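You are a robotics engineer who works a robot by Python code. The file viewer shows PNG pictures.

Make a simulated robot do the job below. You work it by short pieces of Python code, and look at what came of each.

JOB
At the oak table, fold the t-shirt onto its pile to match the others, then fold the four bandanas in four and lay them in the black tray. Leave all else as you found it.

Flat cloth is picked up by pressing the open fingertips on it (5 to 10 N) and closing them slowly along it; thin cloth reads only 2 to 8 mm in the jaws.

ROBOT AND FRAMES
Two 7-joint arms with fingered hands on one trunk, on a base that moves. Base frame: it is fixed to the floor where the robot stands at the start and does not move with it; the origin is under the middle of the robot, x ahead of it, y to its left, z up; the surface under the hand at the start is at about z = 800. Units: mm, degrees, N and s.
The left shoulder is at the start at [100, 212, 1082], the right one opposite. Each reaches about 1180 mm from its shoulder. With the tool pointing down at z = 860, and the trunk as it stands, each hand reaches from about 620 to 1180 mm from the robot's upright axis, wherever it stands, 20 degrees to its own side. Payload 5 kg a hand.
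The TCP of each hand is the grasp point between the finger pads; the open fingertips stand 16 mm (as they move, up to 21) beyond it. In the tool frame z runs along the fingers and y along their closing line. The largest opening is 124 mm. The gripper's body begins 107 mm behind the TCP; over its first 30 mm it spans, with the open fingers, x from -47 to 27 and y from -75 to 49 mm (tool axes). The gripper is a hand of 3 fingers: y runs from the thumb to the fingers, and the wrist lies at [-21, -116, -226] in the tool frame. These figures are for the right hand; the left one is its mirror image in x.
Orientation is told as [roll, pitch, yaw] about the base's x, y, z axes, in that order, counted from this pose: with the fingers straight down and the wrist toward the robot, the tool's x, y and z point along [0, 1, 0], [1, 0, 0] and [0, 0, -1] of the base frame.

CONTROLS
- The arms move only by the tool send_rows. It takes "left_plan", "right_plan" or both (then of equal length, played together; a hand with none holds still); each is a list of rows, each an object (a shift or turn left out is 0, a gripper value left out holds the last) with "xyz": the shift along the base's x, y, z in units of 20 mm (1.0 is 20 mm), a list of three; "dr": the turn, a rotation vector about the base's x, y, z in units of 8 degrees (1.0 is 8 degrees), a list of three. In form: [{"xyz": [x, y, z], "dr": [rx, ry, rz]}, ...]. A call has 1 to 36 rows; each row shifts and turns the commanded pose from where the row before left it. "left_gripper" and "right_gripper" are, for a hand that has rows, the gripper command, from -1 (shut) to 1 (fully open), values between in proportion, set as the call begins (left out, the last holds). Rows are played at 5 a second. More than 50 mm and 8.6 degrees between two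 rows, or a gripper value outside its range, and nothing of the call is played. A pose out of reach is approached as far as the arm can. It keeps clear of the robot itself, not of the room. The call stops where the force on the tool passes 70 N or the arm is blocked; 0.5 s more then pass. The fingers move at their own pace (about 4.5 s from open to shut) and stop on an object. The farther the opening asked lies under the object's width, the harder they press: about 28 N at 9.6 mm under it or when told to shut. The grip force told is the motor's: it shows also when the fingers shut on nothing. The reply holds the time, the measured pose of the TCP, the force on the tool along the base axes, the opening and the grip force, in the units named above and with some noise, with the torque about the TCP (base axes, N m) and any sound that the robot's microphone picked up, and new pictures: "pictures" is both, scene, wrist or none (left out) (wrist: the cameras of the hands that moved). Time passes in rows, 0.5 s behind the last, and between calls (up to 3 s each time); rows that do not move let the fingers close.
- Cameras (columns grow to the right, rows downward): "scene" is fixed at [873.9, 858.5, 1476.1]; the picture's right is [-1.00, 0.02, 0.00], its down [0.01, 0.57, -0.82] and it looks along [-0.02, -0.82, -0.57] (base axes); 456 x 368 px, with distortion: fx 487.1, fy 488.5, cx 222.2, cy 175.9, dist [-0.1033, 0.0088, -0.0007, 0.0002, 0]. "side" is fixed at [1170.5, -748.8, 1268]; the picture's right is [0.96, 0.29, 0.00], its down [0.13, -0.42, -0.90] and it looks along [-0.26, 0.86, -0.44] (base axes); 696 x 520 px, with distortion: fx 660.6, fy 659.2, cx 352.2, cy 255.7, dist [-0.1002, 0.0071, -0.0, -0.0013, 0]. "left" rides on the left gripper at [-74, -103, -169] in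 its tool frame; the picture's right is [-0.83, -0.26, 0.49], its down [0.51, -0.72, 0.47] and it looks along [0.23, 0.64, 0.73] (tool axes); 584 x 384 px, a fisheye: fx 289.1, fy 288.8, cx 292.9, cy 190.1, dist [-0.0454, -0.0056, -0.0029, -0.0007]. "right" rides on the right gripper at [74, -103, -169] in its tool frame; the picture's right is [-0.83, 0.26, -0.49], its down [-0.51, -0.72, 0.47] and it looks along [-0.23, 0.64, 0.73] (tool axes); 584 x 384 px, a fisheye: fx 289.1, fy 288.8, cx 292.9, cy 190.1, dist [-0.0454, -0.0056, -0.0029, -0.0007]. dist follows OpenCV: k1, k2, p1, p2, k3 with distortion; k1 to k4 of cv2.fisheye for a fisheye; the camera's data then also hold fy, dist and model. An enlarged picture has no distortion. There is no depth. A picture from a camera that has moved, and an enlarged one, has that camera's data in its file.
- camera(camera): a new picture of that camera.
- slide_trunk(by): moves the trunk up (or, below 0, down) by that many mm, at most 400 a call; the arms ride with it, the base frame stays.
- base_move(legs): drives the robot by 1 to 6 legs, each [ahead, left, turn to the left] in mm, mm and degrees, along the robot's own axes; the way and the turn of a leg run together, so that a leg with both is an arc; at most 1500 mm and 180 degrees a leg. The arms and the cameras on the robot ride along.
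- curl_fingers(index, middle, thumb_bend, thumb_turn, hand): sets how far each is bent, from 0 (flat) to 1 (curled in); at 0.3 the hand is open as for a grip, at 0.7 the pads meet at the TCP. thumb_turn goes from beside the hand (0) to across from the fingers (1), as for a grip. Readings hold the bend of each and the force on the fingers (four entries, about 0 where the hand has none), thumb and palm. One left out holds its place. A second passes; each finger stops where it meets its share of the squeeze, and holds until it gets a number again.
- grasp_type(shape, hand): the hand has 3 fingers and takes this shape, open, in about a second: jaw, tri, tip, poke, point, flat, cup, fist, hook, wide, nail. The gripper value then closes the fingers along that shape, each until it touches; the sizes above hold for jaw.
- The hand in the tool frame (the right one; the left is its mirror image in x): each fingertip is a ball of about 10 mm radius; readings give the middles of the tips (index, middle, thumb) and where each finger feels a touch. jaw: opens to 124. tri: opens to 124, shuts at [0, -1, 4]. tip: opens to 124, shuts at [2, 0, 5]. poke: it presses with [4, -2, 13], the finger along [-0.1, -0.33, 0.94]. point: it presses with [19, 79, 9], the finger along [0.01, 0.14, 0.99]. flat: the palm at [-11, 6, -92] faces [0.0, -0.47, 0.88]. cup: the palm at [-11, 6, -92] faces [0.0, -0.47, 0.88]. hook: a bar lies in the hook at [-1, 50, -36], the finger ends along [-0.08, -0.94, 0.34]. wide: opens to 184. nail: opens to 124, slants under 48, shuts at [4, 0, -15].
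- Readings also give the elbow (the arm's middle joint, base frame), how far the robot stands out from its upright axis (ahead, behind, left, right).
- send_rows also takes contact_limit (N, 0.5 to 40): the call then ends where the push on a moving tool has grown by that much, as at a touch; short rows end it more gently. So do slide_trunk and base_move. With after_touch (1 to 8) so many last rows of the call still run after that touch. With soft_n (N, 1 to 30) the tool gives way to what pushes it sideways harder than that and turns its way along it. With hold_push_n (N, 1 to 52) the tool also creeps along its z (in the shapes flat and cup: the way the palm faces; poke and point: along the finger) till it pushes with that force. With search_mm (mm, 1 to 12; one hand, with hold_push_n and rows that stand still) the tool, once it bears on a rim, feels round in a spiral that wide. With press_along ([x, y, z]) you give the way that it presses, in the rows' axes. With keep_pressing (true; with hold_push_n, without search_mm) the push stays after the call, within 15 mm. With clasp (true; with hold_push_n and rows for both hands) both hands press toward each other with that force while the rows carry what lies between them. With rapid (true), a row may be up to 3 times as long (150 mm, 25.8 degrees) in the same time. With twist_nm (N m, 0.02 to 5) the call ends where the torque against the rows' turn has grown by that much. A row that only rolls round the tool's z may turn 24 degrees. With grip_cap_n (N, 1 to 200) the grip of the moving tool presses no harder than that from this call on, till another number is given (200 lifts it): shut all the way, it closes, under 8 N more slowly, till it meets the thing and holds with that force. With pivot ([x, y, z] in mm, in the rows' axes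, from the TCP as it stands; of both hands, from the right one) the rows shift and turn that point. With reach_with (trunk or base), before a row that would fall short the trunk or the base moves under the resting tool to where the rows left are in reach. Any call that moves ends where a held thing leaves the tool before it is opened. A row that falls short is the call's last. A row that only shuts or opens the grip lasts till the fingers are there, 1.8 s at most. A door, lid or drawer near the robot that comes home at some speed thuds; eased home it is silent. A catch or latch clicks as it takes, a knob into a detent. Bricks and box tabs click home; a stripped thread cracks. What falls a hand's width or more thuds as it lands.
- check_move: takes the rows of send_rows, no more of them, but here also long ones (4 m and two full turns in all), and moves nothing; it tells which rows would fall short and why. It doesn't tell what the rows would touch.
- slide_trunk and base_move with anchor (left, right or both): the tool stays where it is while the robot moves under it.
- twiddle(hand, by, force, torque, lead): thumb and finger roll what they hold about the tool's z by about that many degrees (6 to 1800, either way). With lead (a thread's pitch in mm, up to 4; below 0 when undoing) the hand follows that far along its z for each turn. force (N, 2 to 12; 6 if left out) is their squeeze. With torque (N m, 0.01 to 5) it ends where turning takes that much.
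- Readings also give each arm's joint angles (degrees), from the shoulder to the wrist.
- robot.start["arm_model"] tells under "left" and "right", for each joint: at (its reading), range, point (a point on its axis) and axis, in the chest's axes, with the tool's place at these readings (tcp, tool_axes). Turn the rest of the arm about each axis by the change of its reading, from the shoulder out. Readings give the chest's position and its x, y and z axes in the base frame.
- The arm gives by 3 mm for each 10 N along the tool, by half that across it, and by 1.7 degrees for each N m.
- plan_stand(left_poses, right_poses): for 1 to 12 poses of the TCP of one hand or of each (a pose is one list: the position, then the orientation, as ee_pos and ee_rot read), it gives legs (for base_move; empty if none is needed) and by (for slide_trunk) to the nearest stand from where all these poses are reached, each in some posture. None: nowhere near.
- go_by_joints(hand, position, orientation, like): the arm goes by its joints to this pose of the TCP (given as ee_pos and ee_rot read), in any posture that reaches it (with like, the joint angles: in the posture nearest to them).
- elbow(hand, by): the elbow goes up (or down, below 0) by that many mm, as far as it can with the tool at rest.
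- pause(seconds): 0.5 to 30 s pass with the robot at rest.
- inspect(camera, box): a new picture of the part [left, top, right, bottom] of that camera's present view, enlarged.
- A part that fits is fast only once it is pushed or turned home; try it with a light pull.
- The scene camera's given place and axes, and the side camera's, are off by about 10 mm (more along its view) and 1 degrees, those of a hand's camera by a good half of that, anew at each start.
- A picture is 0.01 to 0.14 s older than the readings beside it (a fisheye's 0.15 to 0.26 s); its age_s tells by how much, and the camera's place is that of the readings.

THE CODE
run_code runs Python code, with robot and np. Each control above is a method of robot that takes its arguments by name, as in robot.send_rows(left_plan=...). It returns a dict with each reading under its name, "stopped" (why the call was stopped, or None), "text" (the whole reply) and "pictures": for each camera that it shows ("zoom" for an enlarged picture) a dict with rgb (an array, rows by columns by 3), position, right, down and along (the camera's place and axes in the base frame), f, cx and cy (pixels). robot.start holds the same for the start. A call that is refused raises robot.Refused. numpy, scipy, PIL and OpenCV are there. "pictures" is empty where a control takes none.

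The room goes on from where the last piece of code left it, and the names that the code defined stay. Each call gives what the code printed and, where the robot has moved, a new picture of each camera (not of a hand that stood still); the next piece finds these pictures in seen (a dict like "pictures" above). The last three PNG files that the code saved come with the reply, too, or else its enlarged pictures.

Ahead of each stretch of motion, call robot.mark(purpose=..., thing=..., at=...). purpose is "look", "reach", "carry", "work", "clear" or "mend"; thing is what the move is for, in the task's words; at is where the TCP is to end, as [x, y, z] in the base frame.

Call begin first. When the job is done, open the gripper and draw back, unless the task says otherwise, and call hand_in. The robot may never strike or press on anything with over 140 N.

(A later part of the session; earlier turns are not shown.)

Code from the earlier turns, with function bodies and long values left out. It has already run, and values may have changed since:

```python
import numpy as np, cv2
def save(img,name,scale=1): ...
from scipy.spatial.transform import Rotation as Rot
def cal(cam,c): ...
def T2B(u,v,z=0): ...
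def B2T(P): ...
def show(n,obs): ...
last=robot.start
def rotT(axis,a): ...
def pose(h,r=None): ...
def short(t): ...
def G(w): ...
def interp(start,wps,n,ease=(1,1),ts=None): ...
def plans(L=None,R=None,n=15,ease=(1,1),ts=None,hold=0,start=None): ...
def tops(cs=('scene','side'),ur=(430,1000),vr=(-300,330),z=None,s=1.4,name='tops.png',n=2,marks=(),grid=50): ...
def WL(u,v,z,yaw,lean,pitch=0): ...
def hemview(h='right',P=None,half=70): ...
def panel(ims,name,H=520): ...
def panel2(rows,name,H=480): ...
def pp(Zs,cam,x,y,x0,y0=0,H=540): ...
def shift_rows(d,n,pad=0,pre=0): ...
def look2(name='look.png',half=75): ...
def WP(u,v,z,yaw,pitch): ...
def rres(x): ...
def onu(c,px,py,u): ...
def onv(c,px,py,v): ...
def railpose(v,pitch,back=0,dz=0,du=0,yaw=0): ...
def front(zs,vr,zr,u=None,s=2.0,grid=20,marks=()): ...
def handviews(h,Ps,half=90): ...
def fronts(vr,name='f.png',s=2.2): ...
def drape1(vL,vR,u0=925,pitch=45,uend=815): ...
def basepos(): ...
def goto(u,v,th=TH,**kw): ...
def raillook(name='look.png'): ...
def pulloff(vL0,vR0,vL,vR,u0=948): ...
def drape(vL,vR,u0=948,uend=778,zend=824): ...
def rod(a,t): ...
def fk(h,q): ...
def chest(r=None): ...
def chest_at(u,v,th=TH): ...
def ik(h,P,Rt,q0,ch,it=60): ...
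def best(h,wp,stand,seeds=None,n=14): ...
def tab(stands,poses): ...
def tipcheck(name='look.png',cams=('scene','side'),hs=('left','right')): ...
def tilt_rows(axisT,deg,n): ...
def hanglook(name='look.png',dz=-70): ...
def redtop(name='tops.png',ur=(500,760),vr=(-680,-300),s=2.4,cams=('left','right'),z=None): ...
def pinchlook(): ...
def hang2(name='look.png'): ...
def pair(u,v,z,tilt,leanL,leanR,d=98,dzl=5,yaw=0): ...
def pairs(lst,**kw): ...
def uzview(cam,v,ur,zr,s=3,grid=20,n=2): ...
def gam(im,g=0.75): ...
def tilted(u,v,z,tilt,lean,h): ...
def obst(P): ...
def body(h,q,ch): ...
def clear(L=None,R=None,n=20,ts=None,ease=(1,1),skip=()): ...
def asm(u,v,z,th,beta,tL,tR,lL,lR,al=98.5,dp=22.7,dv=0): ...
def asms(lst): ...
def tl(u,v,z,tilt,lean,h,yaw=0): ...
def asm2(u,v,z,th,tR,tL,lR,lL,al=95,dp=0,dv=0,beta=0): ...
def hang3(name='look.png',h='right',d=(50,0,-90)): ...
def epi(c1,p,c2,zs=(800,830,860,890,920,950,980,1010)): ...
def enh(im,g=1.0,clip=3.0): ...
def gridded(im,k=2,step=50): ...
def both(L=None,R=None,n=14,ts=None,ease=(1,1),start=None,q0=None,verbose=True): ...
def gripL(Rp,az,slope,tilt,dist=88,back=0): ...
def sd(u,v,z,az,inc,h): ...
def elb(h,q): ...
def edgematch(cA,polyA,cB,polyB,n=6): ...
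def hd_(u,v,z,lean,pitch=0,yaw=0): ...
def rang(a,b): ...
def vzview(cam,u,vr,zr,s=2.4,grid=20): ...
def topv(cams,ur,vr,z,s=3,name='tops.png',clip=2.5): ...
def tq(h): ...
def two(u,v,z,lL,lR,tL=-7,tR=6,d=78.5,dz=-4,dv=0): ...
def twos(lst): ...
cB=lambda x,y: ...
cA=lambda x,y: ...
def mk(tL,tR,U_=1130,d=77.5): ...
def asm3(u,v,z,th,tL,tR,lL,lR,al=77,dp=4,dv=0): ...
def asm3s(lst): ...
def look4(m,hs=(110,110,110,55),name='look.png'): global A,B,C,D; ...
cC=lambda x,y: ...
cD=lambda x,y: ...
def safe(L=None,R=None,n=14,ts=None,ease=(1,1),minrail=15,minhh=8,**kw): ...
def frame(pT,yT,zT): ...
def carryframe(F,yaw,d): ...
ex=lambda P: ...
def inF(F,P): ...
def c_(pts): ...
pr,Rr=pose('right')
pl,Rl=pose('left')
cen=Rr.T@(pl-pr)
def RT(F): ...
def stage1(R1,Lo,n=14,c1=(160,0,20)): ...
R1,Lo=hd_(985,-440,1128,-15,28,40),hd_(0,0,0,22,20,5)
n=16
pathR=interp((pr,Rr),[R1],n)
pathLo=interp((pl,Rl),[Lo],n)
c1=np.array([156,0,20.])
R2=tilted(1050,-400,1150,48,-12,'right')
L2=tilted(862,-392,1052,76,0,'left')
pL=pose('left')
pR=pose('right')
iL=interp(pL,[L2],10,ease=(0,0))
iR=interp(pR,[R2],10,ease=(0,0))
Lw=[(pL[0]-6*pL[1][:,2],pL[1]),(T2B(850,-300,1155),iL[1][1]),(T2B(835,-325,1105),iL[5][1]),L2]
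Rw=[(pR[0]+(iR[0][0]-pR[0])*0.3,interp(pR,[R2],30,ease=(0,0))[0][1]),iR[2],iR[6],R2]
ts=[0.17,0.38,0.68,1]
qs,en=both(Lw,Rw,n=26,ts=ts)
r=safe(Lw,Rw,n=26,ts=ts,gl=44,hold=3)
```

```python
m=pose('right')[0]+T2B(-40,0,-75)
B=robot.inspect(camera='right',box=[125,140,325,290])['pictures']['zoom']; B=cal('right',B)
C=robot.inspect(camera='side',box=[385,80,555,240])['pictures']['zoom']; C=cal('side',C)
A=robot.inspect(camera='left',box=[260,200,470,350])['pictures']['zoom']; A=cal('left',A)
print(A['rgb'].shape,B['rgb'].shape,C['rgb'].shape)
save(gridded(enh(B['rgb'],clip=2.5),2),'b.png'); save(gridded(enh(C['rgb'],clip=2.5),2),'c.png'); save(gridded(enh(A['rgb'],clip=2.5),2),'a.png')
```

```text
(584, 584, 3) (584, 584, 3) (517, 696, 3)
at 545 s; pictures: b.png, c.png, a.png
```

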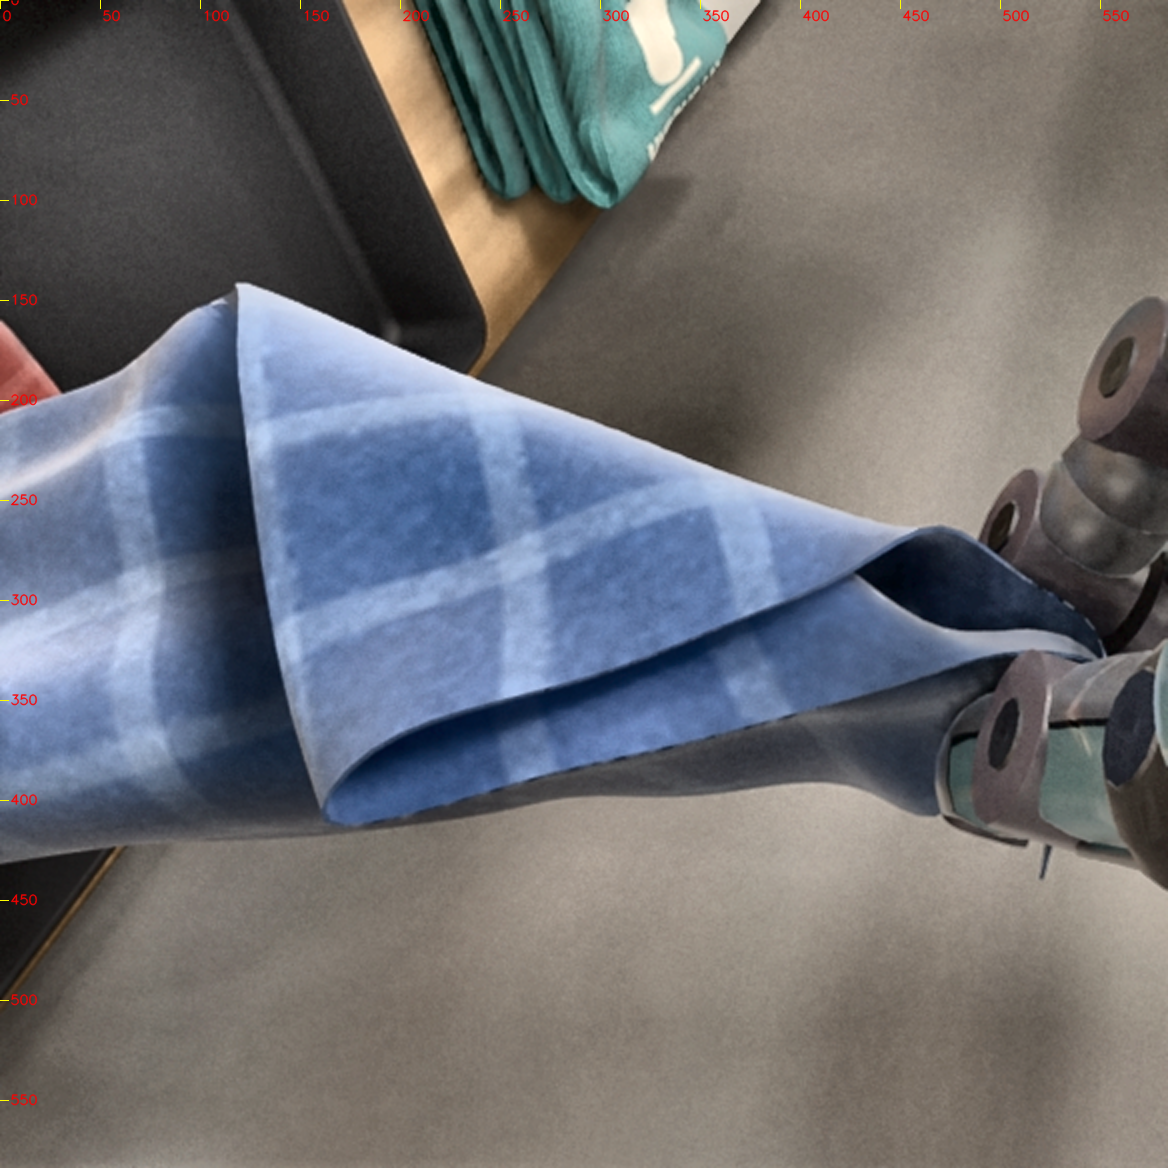

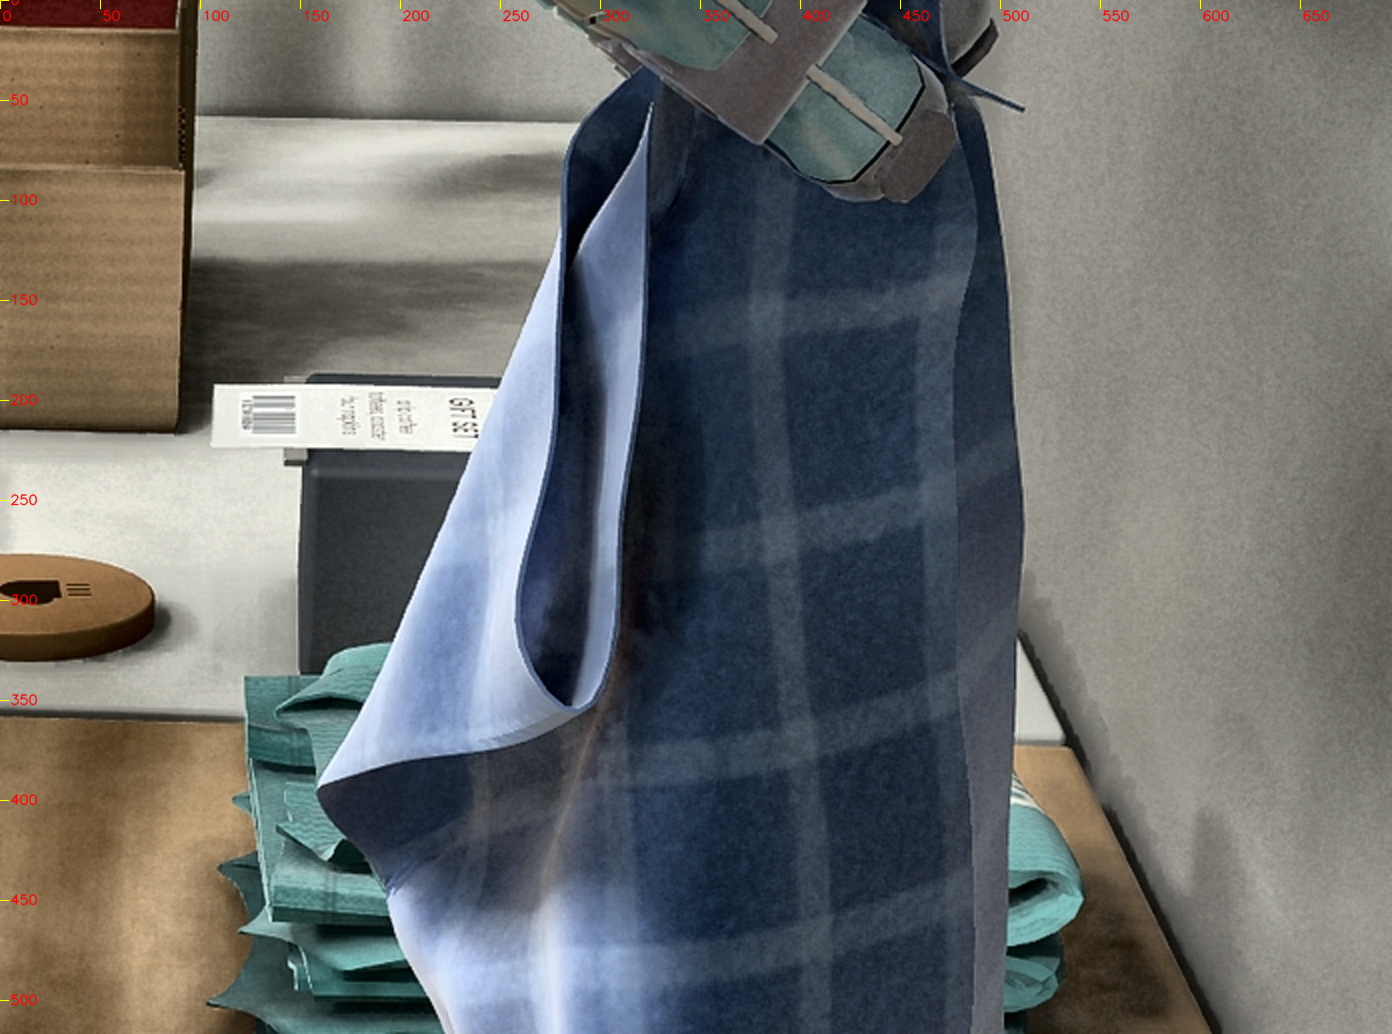

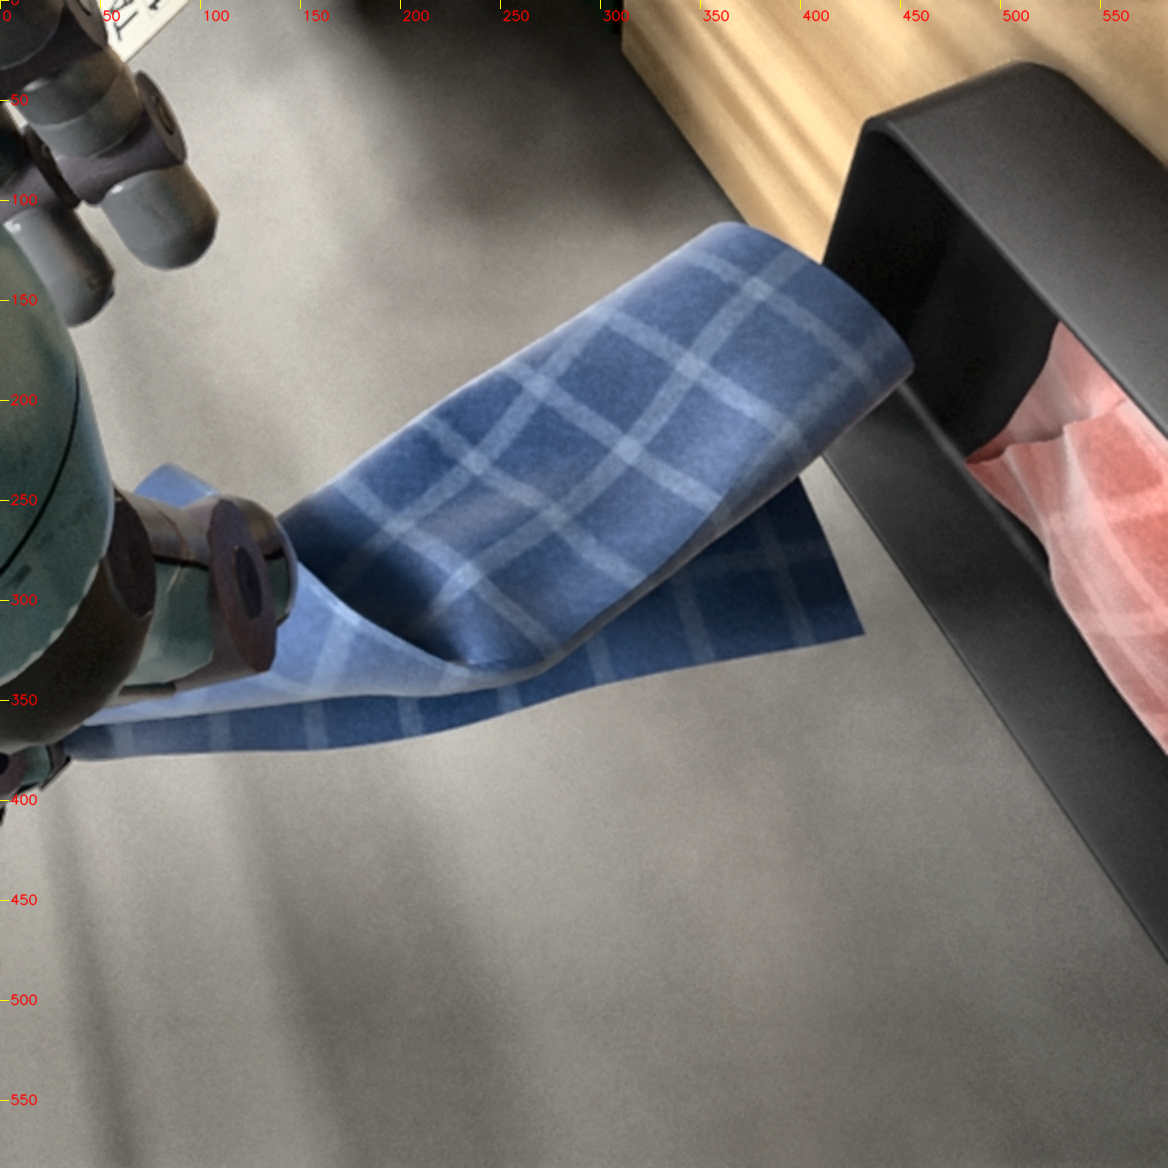

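```python
E=show('crest end',[(B,168,410),(C,285,354)]); show('crest end 3',[(B,165,406),(C,285,354),(A,82,232)])
Bn=show('bend',[(B,118,143),(C,159,395)]); show('bend3',[(B,118,143),(C,159,395),(A,235,340)])
print('outer edge'); eo=edgematch(B,[(170,388),(200,367),(260,346),(320,330),(380,305),(430,282),(465,264)],C,[(280,352),(262,330),(258,305),(265,275),(276,230),(280,170),(281,110),(285,75),(300,52),(322,33)])
print('inner edge'); ei=edgematch(B,[(185,411),(260,389),(320,376),(380,361),(450,341),(495,328)],C,[(290,354),(303,335),(309,300),(312,250),(320,190),(323,120),(325,55)])
print('crest'); ec=edgematch(B,[(158,395),(145,350),(133,290),(122,220),(119,170)],C,[(280,358),(260,370),(235,377),(200,381),(175,387),(159,395)])
print('hinge'); eh=edgematch(B,[(200,175),(280,208),(360,240),(440,268)],C,[(159,395),(185,340),(220,265),(255,180),(280,115)])
```

```text
crest end [1016.6 -447.2 1075. ] [1.5 1.5]
crest end 3 [1016.8 -443.9 1076.3] [4.8 1.3 5.6]
bend [ 983.1 -377.8 1034.8] [3.1 3.1]
bend3 [ 988.5 -355.9 1021.4] [8.2 7.3 3.9]
outer edge
(170, 388) [280. 352.] [1015.4 -441.7 1073.3] [1.9 1.9]
(200, 367) [266. 335.] [1012.8 -436.6 1077.9] [0. 0.]
(260, 346) [264. 279.] [1011.6 -430.6 1092.2] [0.1 0.1]
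(320, 330) [276. 228.] [1014.5 -422.3 1104.4] [0. 0.]
(380, 305) [280. 172.] [1015.3 -412.5 1117.7] [0.1 0.1]
(430, 282) [281. 123.] [1015.3 -403.8 1129.4] [0.1 0.1]
(465, 264) [284.  87.] [1015.9 -395.9 1137.7] [0. 0.]
inner edge
(185, 411) [290. 354.] [1018.9 -445.4 1075.7] [0. 0.]
(260, 389) [309. 296.] [1024.  -434.2 1088.9] [0. 0.]
(320, 376) [314. 239.] [1024.4 -429.2 1103.7] [0. 0.]
(380, 361) [320. 182.] [1025.7 -422.8 1117.9] [0.1 0.1]
(450, 341) [323. 111.] [1025.6 -415.6 1135.7] [0. 0.]
(495, 328) [325.  65.] [1025.5 -410.9 1147.2] [0. 0.]
crest
(158, 395) [265. 367.] [1012.2 -445.9 1071.9] [0. 0.]
(145, 350) [240. 376.] [1006.1 -437.2 1066. ] [0. 0.]
(133, 290) [204. 381.] [ 996.9 -425.4 1059.9] [0. 0.]
(122, 220) [169. 390.] [ 987.6 -408.1 1050.2] [0. 0.]
(119, 170) [160. 395.] [ 984.2 -389.7 1040.5] [1.4 1.4]
hinge
(200, 175) [185. 340.] [ 992.5 -380.3 1056.3] [0. 0.]
(280, 208) [220. 266.] [1001.4 -386.3 1082.1] [0.1 0.1]
(360, 240) [251. 189.] [1008.9 -392.9 1107.3] [0.1 0.1]
(440, 268) [280. 115.] [1015.4 -398.  1130.6] [0.4 0.4]
at 545 s; pictures: none, as the robot has not moved
```

```python
pr,Rr=pose('right')
ET=np.array([1016.8,-446,1075.]); cr=np.array([-0.61,0.66,-0.47]); ed=np.array([0.07,0.55,0.83])
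ed=ed-cr*(cr@ed)/(cr@cr); cr/=np.linalg.norm(cr); ed/=np.linalg.norm(ed)
def turnR(F,yaw,d):
    M=rotT((0,0,1),yaw); return (pr+T2B(*d)+M@(F[0]-pr),M@F[1])
a=np.radians(33); zI=np.cos(a)*cr+np.sin(a)*ed; yI=np.cross(cr,ed)
gT=ET+17*cr+15*ed
GI=frame(gT,yI,zI); print(gT,RT(GI))
for yaw,d,mis in ((-60,(-10,60,0),-18),(-65,(-10,40,0),-15),(-70,(0,40,0),-15),(-55,(0,80,0),-15)):
    Rf=turnR((pr,Rr),yaw,d); Gf=turnR(GI,yaw,d); Gf=(Gf[0],rotT((0,0,1),mis)@Gf[1]); pre=(Gf[0]-60*Gf[1][:,2],Gf[1])
    print(yaw,d,np.round(B2T(Gf[0])),RT(Gf))
    qs,en=both([pre,Gf],[Rf,Rf],n=16,ts=[0.7,1]); print({h:(np.round(q).tolist(),elb(h,q)) for h,q in qs.items()})
    print('  ',short(robot.check_move(**plans([pre,Gf],[Rf,Rf],20,ts=[0.7,1]))['text']))
```

```text
[1007.00609375 -425.97740356 1079.14427704] [[0.35, 0.15, 0.92], [0.8, 0.47, -0.38], [-0.49, 0.87, 0.05]]
-60 (-10, 60, 0) [ 996. -316. 1079.] [[0.22, -0.31, 0.92], [0.62, -0.68, -0.38], [0.75, 0.66, 0.05]]
hand-hand (13, 'fore', 'fore', 15) margin {'left': 10, 'right': 9} err {'left': np.float64(0.0), 'right': np.float64(0.0)} {'r:rail': (46, 'palm', 10)}
{'left': ([159.0, 17.0, -121.0, 112.0, 33.0, -81.0, 7.0], ([653.0, -7.0, 1323.0], [759.0, -392.0, 1132.0])), 'right': ([161.0, 23.0, -110.0, 97.0, 57.0, -69.0, 32.0], ([634.0, -697.0, 1336.0], [836.0, -305.0, 1298.0]))}
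   every row is in reach
-65 (-10, 40, 0) [ 998. -332. 1079.] [[0.21, -0.32, 0.92], [0.6, -0.7, -0.38], [0.77, 0.63, 0.05]]
hand-hand (13, 'fore', 'fore', 13) margin {'left': 10, 'right': 9} err {'left': np.float64(0.0), 'right': np.float64(0.0)} {'r:rail': (43, 'palm', 10)}
{'left': ([159.0, 16.0, -120.0, 111.0, 32.0, -80.0, 7.0], ([655.0, -14.0, 1323.0], [759.0, -400.0, 1132.0])), 'right': ([161.0, 23.0, -110.0, 97.0, 57.0, -73.0, 34.0], ([634.0, -697.0, 1337.0], [840.0, -307.0, 1298.0]))}
   every row is in reach
-70 (0, 40, 0) [1011. -328. 1079.] [[0.18, -0.34, 0.92], [0.54, -0.75, -0.38], [0.83, 0.56, 0.05]]
hand-hand (19, 'fore', 'fore', 15) margin {'left': 10, 'right': 9} err {'left': np.float64(0.0), 'right': np.float64(0.0)} {'r:rail': (34, 'palm', 10)}
{'left': ([159.0, 19.0, -121.0, 112.0, 29.0, -74.0, 5.0], ([651.0, 10.0, 1318.0], [766.0, -375.0, 1132.0])), 'right': ([161.0, 20.0, -111.0, 93.0, 58.0, -76.0, 36.0], ([641.0, -676.0, 1338.0], [855.0, -290.0, 1298.0]))}
   every row is in reach
-55 (0, 80, 0) [1004. -300. 1079.] [[0.26, -0.28, 0.92], [0.71, -0.59, -0.38], [0.65, 0.76, 0.05]]
hand-hand (1, 'fore', 'fore', 13) margin {'left': 10, 'right': 9} err {'left': np.float64(0.1), 'right': np.float64(0.0)} {'r:rail': (42, 'palm', 10)}
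{'left': ([159.0, 15.0, -121.0, 108.0, 37.0, -87.0, 8.0], ([659.0, -26.0, 1322.0], [780.0, -408.0, 1132.0])), 'right': ([161.0, 22.0, -109.0, 96.0, 57.0, -64.0, 29.0], ([638.0, -693.0, 1334.0], [844.0, -303.0, 1298.0]))}
   every row is in reach
at 545 s; pictures: scene, side
```

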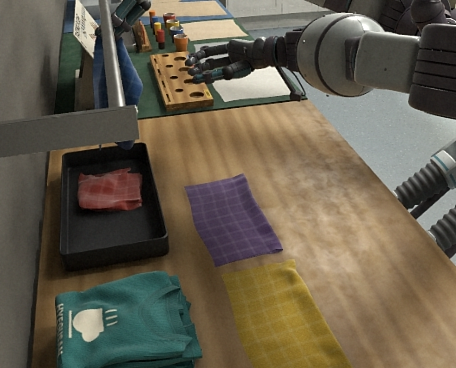

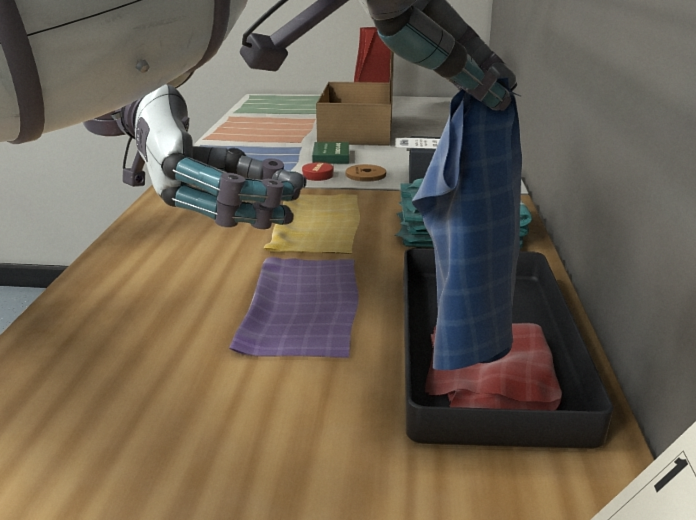

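```python
def aboutaxis(F,ax,ang): return (F[0],F[1]@Rot.from_rotvec(np.radians(ang)*np.eye(3)[ax]).as_matrix())
for yaw,d,mis,dt,roll,up in ((-70,(-10,20,0),-15,0,-12,5),(-70,(-10,0,0),-18,0,-12,8),(-70,(-20,0,0),-18,10,-12,8),(-75,(-20,0,0),-18,15,-10,8),(-65,(-20,-20,0),-20,10,-12,8)):
    Rf=turnR((pr,Rr),yaw,d); Rf=aboutaxis(Rf,1,-dt)
    Gf=turnR(GI,yaw,d); Gf=(Gf[0],rotT((0,0,1),mis)@Gf[1]); Gf=aboutaxis(aboutaxis(Gf,2,-roll),1,up); pre=(Gf[0]-60*Gf[1][:,2],Gf[1])
    print(yaw,d,np.round(B2T(Gf[0])),RT(Gf),RT(Rf))
    qs,en=both([pre,Gf],[Rf,Rf],n=16,ts=[0.7,1]); print({h:(np.round(q).tolist(),elb(h,q)) for h,q in qs.items()})
    print('  ',short(robot.check_move(**plans([pre,Gf],[Rf,Rf],22,ts=[0.7,1]))['text']))
```

```text
-70 (-10, 20, 0) [1001. -348. 1079.] [[0.21, -0.53, 0.82], [0.49, -0.67, -0.56], [0.85, 0.52, 0.12]] [[-0.23, 0.63, -0.74], [0.87, 0.47, 0.14], [0.44, -0.61, -0.66]]
hand-hand (10, 'fore', 'fore', 15) margin {'left': 7, 'right': 8} err {'left': np.float64(0.0), 'right': np.float64(0.0)} {'r:rail': (40, 'palm', 10)}
{'left': ([163.0, 14.0, -124.0, 111.0, 35.0, -73.0, -4.0], ([642.0, -29.0, 1349.0], [758.0, -399.0, 1135.0])), 'right': ([162.0, 23.0, -111.0, 96.0, 57.0, -76.0, 36.0], ([634.0, -697.0, 1337.0], [845.0, -310.0, 1298.0]))}
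   every row is in reach
-70 (-10, 0, 0) [1001. -368. 1079.] [[0.14, -0.57, 0.81], [0.45, -0.69, -0.56], [0.88, 0.44, 0.16]] [[-0.23, 0.63, -0.74], [0.87, 0.47, 0.14], [0.44, -0.61, -0.66]]
hand-hand (24, 'fore', 'fore', 15) margin {'left': 7, 'right': 8} err {'left': np.float64(0.0), 'right': np.float64(0.0)} {'r:rail': (40, 'palm', 10)}
{'left': ([162.0, 14.0, -125.0, 112.0, 31.0, -71.0, -4.0], ([646.0, -31.0, 1345.0], [752.0, -401.0, 1125.0])), 'right': ([162.0, 25.0, -111.0, 97.0, 57.0, -76.0, 35.0], ([628.0, -715.0, 1334.0], [845.0, -330.0, 1298.0]))}
   every row is in reach
-70 (-20, 0, 0) [ 991. -368. 1079.] [[0.14, -0.57, 0.81], [0.45, -0.69, -0.56], [0.88, 0.44, 0.16]] [[-0.15, 0.52, -0.84], [0.87, 0.47, 0.14], [0.47, -0.71, -0.52]]
hand-hand (-7, 'fore', 'fore', 15) margin {'left': 7, 'right': 10} err {'left': np.float64(0.0), 'right': np.float64(0.0)} {'r:rail': (51, 'palm', 0)}
{'left': ([162.0, 14.0, -124.0, 114.0, 31.0, -72.0, -4.0], ([644.0, -30.0, 1347.0], [742.0, -401.0, 1125.0])), 'right': ([160.0, 23.0, -110.0, 100.0, 48.0, -83.0, 35.0], ([639.0, -702.0, 1326.0], [826.0, -305.0, 1269.0]))}
   every row is in reach
-75 (-20, 0, 0) [ 993. -365. 1079.] [[0.07, -0.55, 0.83], [0.4, -0.75, -0.53], [0.91, 0.37, 0.16]] [[-0.07, 0.46, -0.89], [0.91, 0.4, 0.14], [0.41, -0.79, -0.44]]
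hand-hand (-10, 'fore', 'fore', 15) margin {'left': 8, 'right': 11} err {'left': np.float64(0.0), 'right': np.float64(0.0)} {'r:rail': (51, 'palm', 0)}
{'left': ([162.0, 18.0, -124.0, 116.0, 25.0, -68.0, -3.0], ([642.0, 0.0, 1337.0], [743.0, -374.0, 1121.0])), 'right': ([159.0, 20.0, -111.0, 98.0, 46.0, -90.0, 35.0], ([650.0, -674.0, 1324.0], [833.0, -276.0, 1253.0]))}
   every row is in reach
-65 (-20, -20, 0) [ 988. -392. 1079.] [[0.17, -0.56, 0.81], [0.49, -0.67, -0.56], [0.86, 0.49, 0.16]] [[-0.19, 0.5, -0.84], [0.83, 0.55, 0.14], [0.53, -0.67, -0.52]]
hand-hand (-13, 'fore', 'fore', 15) margin {'left': 8, 'right': 10} err {'left': np.float64(0.0), 'right': np.float64(0.0)} {'r:rail': (51, 'palm', 0)}
{'left': ([162.0, 10.0, -123.0, 111.0, 34.0, -75.0, -3.0], ([650.0, -66.0, 1348.0], [742.0, -437.0, 1125.0])), 'right': ([160.0, 28.0, -109.0, 104.0, 46.0, -79.0, 31.0], ([628.0, -740.0, 1316.0], [819.0, -343.0, 1269.0]))}
   every row is in reach
at 545 s; pictures: scene, side
```

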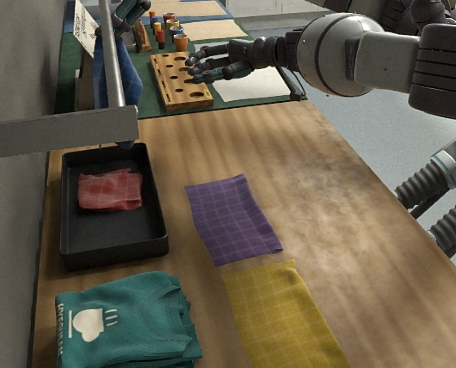

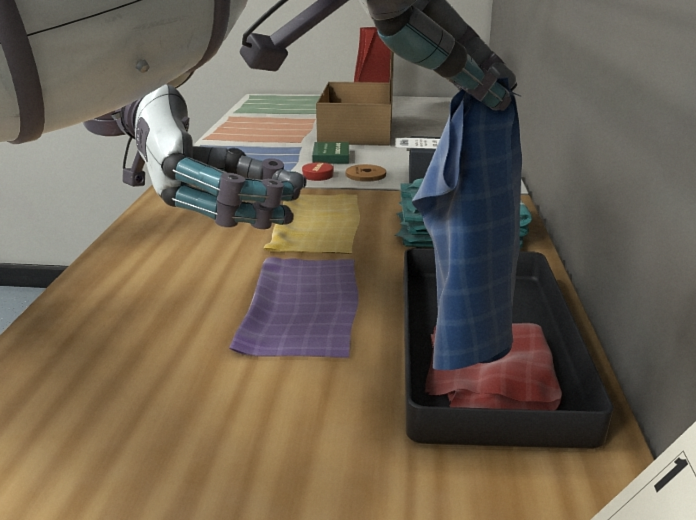

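```python
for yaw,d,mis,dt,roll,up in ((-70,(-10,10,0),-15,0,12,5),(-65,(-10,10,0),-20,0,12,5),(-65,(-20,10,0),-20,-10,12,5),(-60,(-10,20,0),-22,0,12,5)):
    Rf=turnR((pr,Rr),yaw,d); Rf=aboutaxis(Rf,1,-dt)
    Gf=turnR(GI,yaw,d); Gf=(Gf[0],rotT((0,0,1),mis)@Gf[1]); Gf=aboutaxis(aboutaxis(Gf,2,-roll),1,up); pre=(Gf[0]-60*Gf[1][:,2],Gf[1])
    print(yaw,d,np.round(B2T(Gf[0])),RT(Gf),RT(Rf))
    qs,en=both([pre,Gf],[Rf,Rf],n=16,ts=[0.7,1]); print({h:(np.round(q).tolist(),elb(h,q)) for h,q in qs.items()})
```

```text
-70 (-10, 10, 0) [1001. -358. 1079.] [[-0.01, -0.22, 0.98], [0.56, -0.81, -0.18], [0.83, 0.55, 0.13]] [[-0.23, 0.63, -0.74], [0.87, 0.47, 0.14], [0.44, -0.61, -0.66]]
hand-hand (40, 'fore', 'cam', 15) margin {'left': 10, 'right': 8} err {'left': np.float64(0.0), 'right': np.float64(0.0)} {'r:rail': (40, 'palm', 10)}
{'left': ([152.0, 19.0, -118.0, 114.0, 13.0, -82.0, 13.0], ([675.0, 3.0, 1275.0], [749.0, -393.0, 1090.0])), 'right': ([162.0, 24.0, -111.0, 96.0, 57.0, -76.0, 36.0], ([631.0, -706.0, 1336.0], [845.0, -320.0, 1298.0]))}
-65 (-10, 10, 0) [ 998. -362. 1079.] [[-0.01, -0.22, 0.98], [0.56, -0.81, -0.18], [0.83, 0.55, 0.13]] [[-0.28, 0.61, -0.74], [0.83, 0.55, 0.14], [0.49, -0.57, -0.66]]
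hand-hand (34, 'fore', 'cam', 15) margin {'left': 10, 'right': 8} err {'left': np.float64(0.0), 'right': np.float64(0.0)} {'r:rail': (43, 'palm', 10)}
{'left': ([153.0, 18.0, -118.0, 114.0, 14.0, -83.0, 14.0], ([676.0, 0.0, 1276.0], [746.0, -396.0, 1090.0])), 'right': ([162.0, 26.0, -110.0, 98.0, 56.0, -72.0, 33.0], ([626.0, -724.0, 1332.0], [840.0, -337.0, 1298.0]))}
-65 (-20, 10, 0) [ 988. -362. 1079.] [[-0.01, -0.22, 0.98], [0.56, -0.81, -0.18], [0.83, 0.55, 0.13]] [[-0.36, 0.7, -0.62], [0.83, 0.55, 0.14], [0.43, -0.46, -0.78]]
hand-hand (47, 'fing', 'thumb', 15) margin {'left': 10, 'right': 6} err {'left': np.float64(0.0), 'right': np.float64(0.0)} {'r:rail': (37, 'palm', 10)}
{'left': ([153.0, 18.0, -118.0, 115.0, 14.0, -84.0, 14.0], ([674.0, 0.0, 1278.0], [736.0, -396.0, 1090.0])), 'right': ([164.0, 28.0, -111.0, 98.0, 66.0, -66.0, 33.0], ([611.0, -741.0, 1340.0], [844.0, -365.0, 1322.0]))}
-60 (-10, 20, 0) [ 996. -356. 1079.] [[0.0, -0.22, 0.98], [0.6, -0.78, -0.18], [0.8, 0.59, 0.13]] [[-0.33, 0.58, -0.74], [0.77, 0.62, 0.14], [0.54, -0.53, -0.66]]
hand-hand (27, 'fore', 'cam', 15) margin {'left': 10, 'right': 9} err {'left': np.float64(0.0), 'right': np.float64(0.0)} {'r:rail': (46, 'palm', 10)}
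{'left': ([153.0, 17.0, -118.0, 113.0, 16.0, -86.0, 14.0], ([677.0, -8.0, 1278.0], [746.0, -403.0, 1090.0])), 'right': ([161.0, 27.0, -110.0, 99.0, 56.0, -68.0, 30.0], ([623.0, -732.0, 1329.0], [836.0, -345.0, 1298.0]))}
at 545 s; pictures: none, as the robot has not moved
```

```python
yaw,d,mis,roll,up=-70,(-10,10,0),-15,10,5
Rf=turnR((pr,Rr),yaw,d)
Gf=turnR(GI,yaw,d); Gf=(Gf[0],rotT((0,0,1),mis)@Gf[1]); Gf=aboutaxis(aboutaxis(Gf,2,-roll),1,up); pre=(Gf[0]-62*Gf[1][:,2],Gf[1])
qs,en=both([pre],[Rf],n=16)
robot.mark(purpose='reach',thing='blue bandana: end of the fold',at=Gf[0].tolist())
r=safe([pre],[Rf],n=18,gl=32,hold=5)
if r: look4(Gf[0],hs=(70,90,90,50))
```

```text
hand-hand (49, 'palm', 'cam', 7) margin {'left': 10, 'right': 8} err {'left': np.float64(0.0), 'right': np.float64(0.0)} {'r:rail': (40, 'palm', 15)}
>> ["left joints allow a turn about the tool's z of: [40.0, -210.0]", "right joints allow a turn about the tool's z of: [140.0, -150.0]"]
t=550.0 stopped=None base=[227.8, -290.5, 13.4] chest=[306.0, -272.1, 1096.4]
 left: T=[949.5, -392.3, 1070.2] rpyT=[97.7, 12.1, -55.2] F=[-1.3, -0.4, -1.4] w=30.7 grip=0.0 ff=[0.1, 0.0, 0.0, 0.1, 0.0, 0.0] elbowT=[687.0, -21.0, 1262.0] q=[150.3, 15.8, -113.8, 117.4, 15.5, -89.9, 10.4]
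    tips=[[-8.9, 24.7, 4.7], [15.8, 26.5, 4.7], [0.4, -26.7, 2.7]] tipsT=[[967.1, -407.4, 1057.0], [968.3, -414.9, 1080.6], [936.8, -369.5, 1076.5]]
 right: T=[1039.8, -389.9, 1150.2] rpyT=[-48.5, -8.0, 28.7] F=[0.0, -0.1, 0.1] w=0.0 grip=27.8 ff=[0.1, 0.1, 0.0, 0.0, 0.0, 0.0] elbowT=[656.0, -721.0, 1280.0] q=[153.0, 26.0, -99.1, 96.6, 50.5, -83.1, 30.4]
    tips=[[9.4, 8.4, 5.3], [-13.8, 1.2, 3.8], [1.8, -8.5, 2.9]] tipsT=[[1047.3, -383.2, 1140.9], [1045.6, -400.3, 1158.1], [1033.3, -394.6, 1145.8]]
at 551 s; pictures: scene, right, left, side, look.png
```

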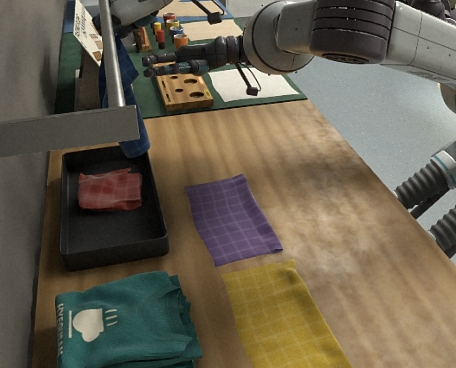

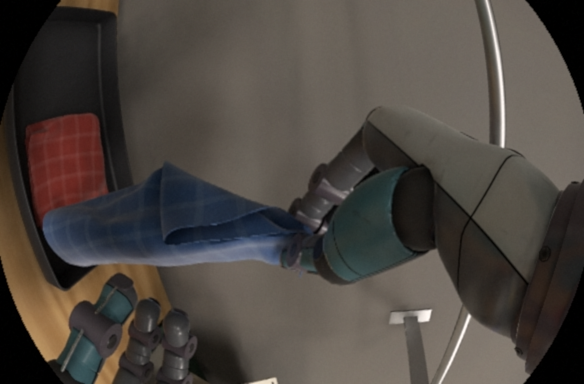

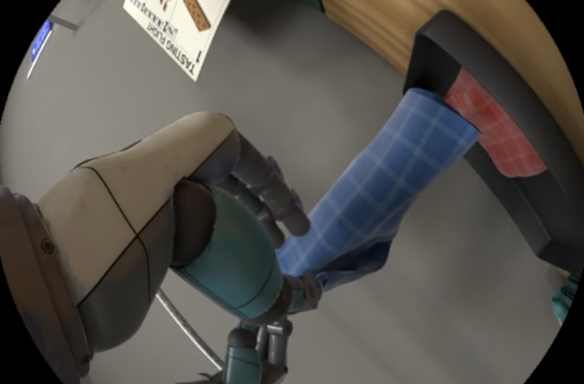

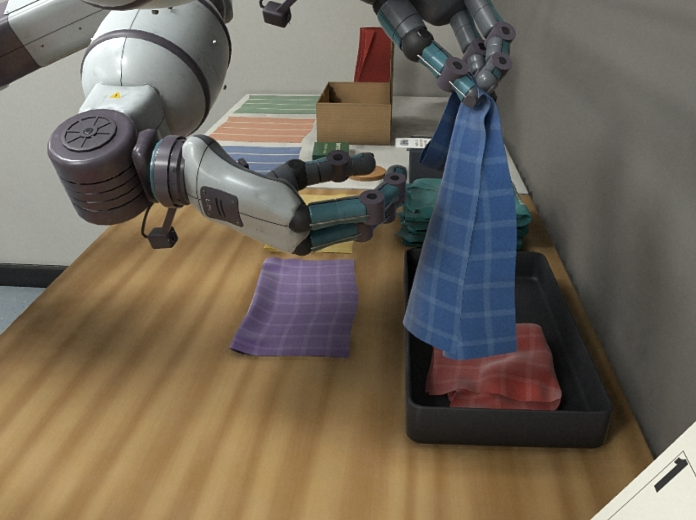

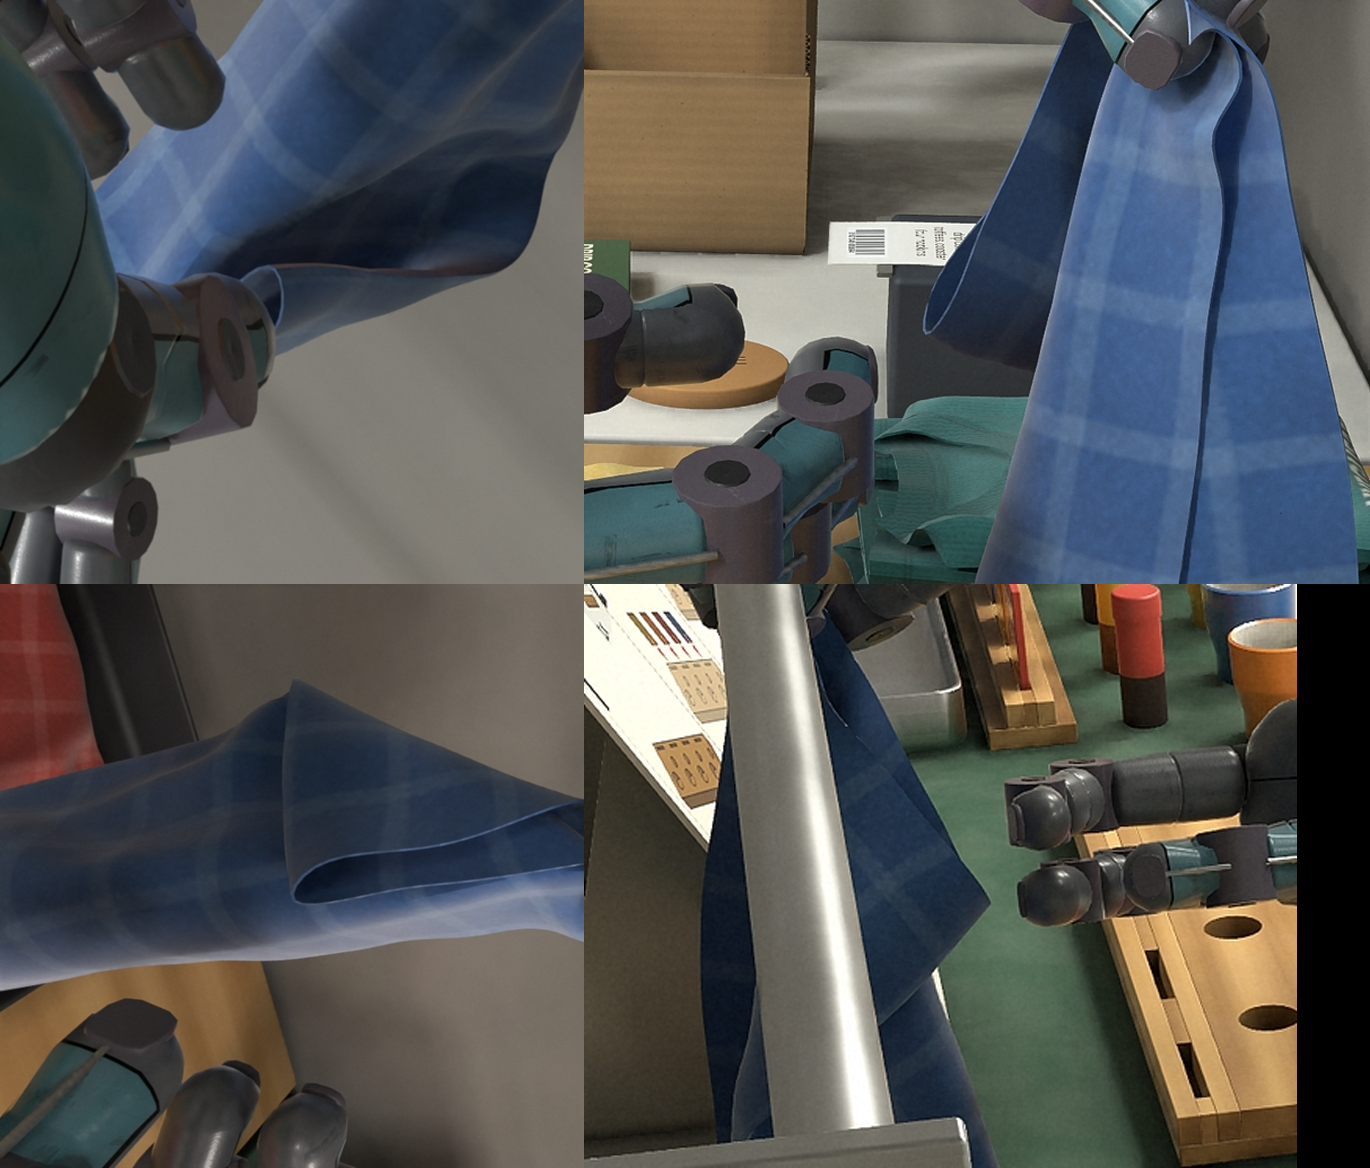

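```python
FL=pose('left')
E=show('E',[cA(277,268),cC(929,334),cB(297,899),cD(990,903)]); print(inF(FL,E))
for pr_ in ([cA(277,268),cB(297,899)],[cC(929,334),cB(297,899)],[cA(277,268),cC(929,334)],[cA(277,268),cD(990,903)]):
    P=show(' pair',pr_); print('   ',inF(FL,P))
def b_(pts): return [(x,y-584) for x,y in pts]
print('outer edge'); eo=edgematch(B,b_([(305,874),(335,858),(400,851),(470,840),(540,816)]),C,c_([(924,325),(930,298),(950,260),(985,210),(1020,140),(1050,75),(1072,25)]))
for P in eo: print('   ',inF(FL,P))
print('inner edge'); ei=edgematch(B,b_([(320,902),(360,893),(400,887),(470,880),(540,871)]),C,c_([(932,333),(950,305),(966,270),(978,230),(1000,180),(1030,120),(1060,55)]))
for P in ei: print('   ',inF(FL,P))
print('crest'); ec=edgematch(B,b_([(290,870),(286,830),(284,780),(288,720),(295,682)]),A,[(277,266),(320,263),(380,268),(440,274),(490,272),(520,260)])
for P in ec: print('   ',inF(FL,P))
print('body silhouette'); es=edgematch(B,b_([(150,968),(250,961),(350,957),(450,943)]),C,c_([(985,575),(1010,470),(1035,370),(1060,270),(1085,160),(1110,70)]))
for P in es: print('   ',inF(FL,P))
```

```text
E [ 988.7 -362.2 1071.9] [3.5 2.1 2.5 2. ]
[-5.4 -2.6 49. ]
 pair [ 983.8 -361.7 1074. ] [0.7 0.7]
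    [-3.6 -6.2 45.6]
 pair [ 989.6 -364.8 1070.9] [1.4 1.4]
    [-5.8  0.1 48.3]
 pair [ 989.9 -361.3 1073.2] [2.4 2.4]
    [-4.4 -3.  50.7]
 pair [ 989.  -359.8 1073.2] [2.2 2.2]
    [-4.8 -4.6 50.7]
outer edge
(305, 290) [302. 284.] [ 989.7 -358.7 1073.2] [0. 0.]
(335, 274) [312. 252.] [ 992.1 -355.4 1080.8] [0. 0.]
(400, 267) [342. 204.] [ 999.1 -356.9 1094.2] [0. 0.]
(470, 256) [375. 145.] [1006.6 -357.4 1109.9] [0.1 0.1]
(540, 232) [408.  76.] [1014. -354. 1127.] [0. 0.]
    [-5.1 -5.2 52. ]
    [ 1.5 -8.  56.7]
    [15.  -5.7 63.5]
    [30.3 -4.4 71.6]
    [46.1 -6.7 81.8]
inner edge
(320, 318) [310. 292.] [ 991.6 -367.5 1073.8] [0. 0.]
(360, 309) [329. 260.] [ 996.  -367.2 1082.4] [0. 0.]
(400, 303) [343. 223.] [ 999.1 -367.1 1092.1] [0. 0.]
(470, 296) [369. 159.] [1004.6 -367.8 1109.1] [0. 0.]
(540, 287) [401.  94.] [1011.5 -368.6 1125.8] [0.1 0.1]
    [-2.3  2.8 48.8]
    [ 6.   3.3 53.7]
    [15.4  2.9 57.7]
    [32.1  2.9 64.1]
    [48.6  3.9 71.6]
crest
(290, 286) [305. 264.] [ 988.9 -357.2 1069.9] [0. 0.]
(286, 246) [348. 265.] [ 996.6 -349.8 1064.9] [0. 0.]
(284, 196) [400. 270.] [1006.9 -339.8 1059.3] [0. 0.]
(288, 136) [463. 273.] [1022.5 -326.9 1052.1] [0. 0.]
(295, 98) [504. 266.] [1036.7 -318.6 1046. ] [0. 0.]
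    [-8.6 -6.1 51.7]
    [-15.2  -6.7  61.4]
    [-23.1  -7.9  74.7]
    [-33.1  -7.9  93.6]
    [-40.9  -5.4 109.2]
body silhouette
(150, 384) [355. 509.] [ 998.7 -388.3 1017.4] [8.2 8.2]
(250, 377) [361. 484.] [1006.  -396.1 1032.4] [0. 0.]
(350, 373) [388. 373.] [1010.9 -396.8 1062.7] [0. 0.]
(450, 359) [418. 254.] [1016.4 -394.6 1092.6] [0.1 0.1]
    [-51.7  35.3  36. ]
    [-35.2  42.5  39.9]
    [-5.6 39.5 47.5]
    [22.9 34.5 57.2]
at 551 s; pictures: none, as the robot has not moved
```

```python
Gt=(FL[0]+FL[1]@np.array([0,-4.5,67.]),FL[1])
r=safe([Gt],None,n=8,gl=28,hold=2)
if r: look4(Gt[0],hs=(55,60,70,40))
```

```text
>> ["left joints allow a turn about the tool's z of: [40.0, -220.0]"]
t=555.8 stopped=None base=[227.8, -290.4, 13.4] chest=[305.9, -272.2, 1096.7]
 left: T=[1002.3, -352.2, 1080.0] rpyT=[97.7, 12.0, -55.2] F=[-1.3, -0.1, -1.3] w=28.5 grip=0.0 ff=[0.0, 0.1, 0.0, 0.0, 0.0, 0.0] elbowT=[676.0, 17.0, 1263.0] q=[151.0, 20.3, -115.9, 113.6, 13.7, -81.7, 9.5]
    tips=[[-8.7, 23.2, 5.0], [16.4, 23.5, 5.2], [-0.1, -25.4, 3.1]] tipsT=[[1019.3, -366.0, 1067.4], [1019.8, -372.3, 1091.7], [990.6, -330.1, 1085.6]]
 right: T=[1039.8, -389.9, 1150.2] rpyT=[-48.5, -8.0, 28.7] F=[-0.1, -0.2, 0.1] w=0.0 grip=27.7 ff=[0.0, 0.1, 0.1, 0.1, 0.0, 0.1] elbowT=[656.0, -721.0, 1280.0] q=[153.0, 26.0, -99.1, 96.6, 50.4, -83.1, 30.5]
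    tips=[[9.4, 8.4, 5.3], [-13.8, 1.2, 3.8], [1.8, -8.5, 2.9]] tipsT=[[1047.3, -383.2, 1140.9], [1045.6, -400.3, 1158.1], [1033.3, -394.6, 1145.8]]
at 556 s; pictures: scene, left, side, look.png
```

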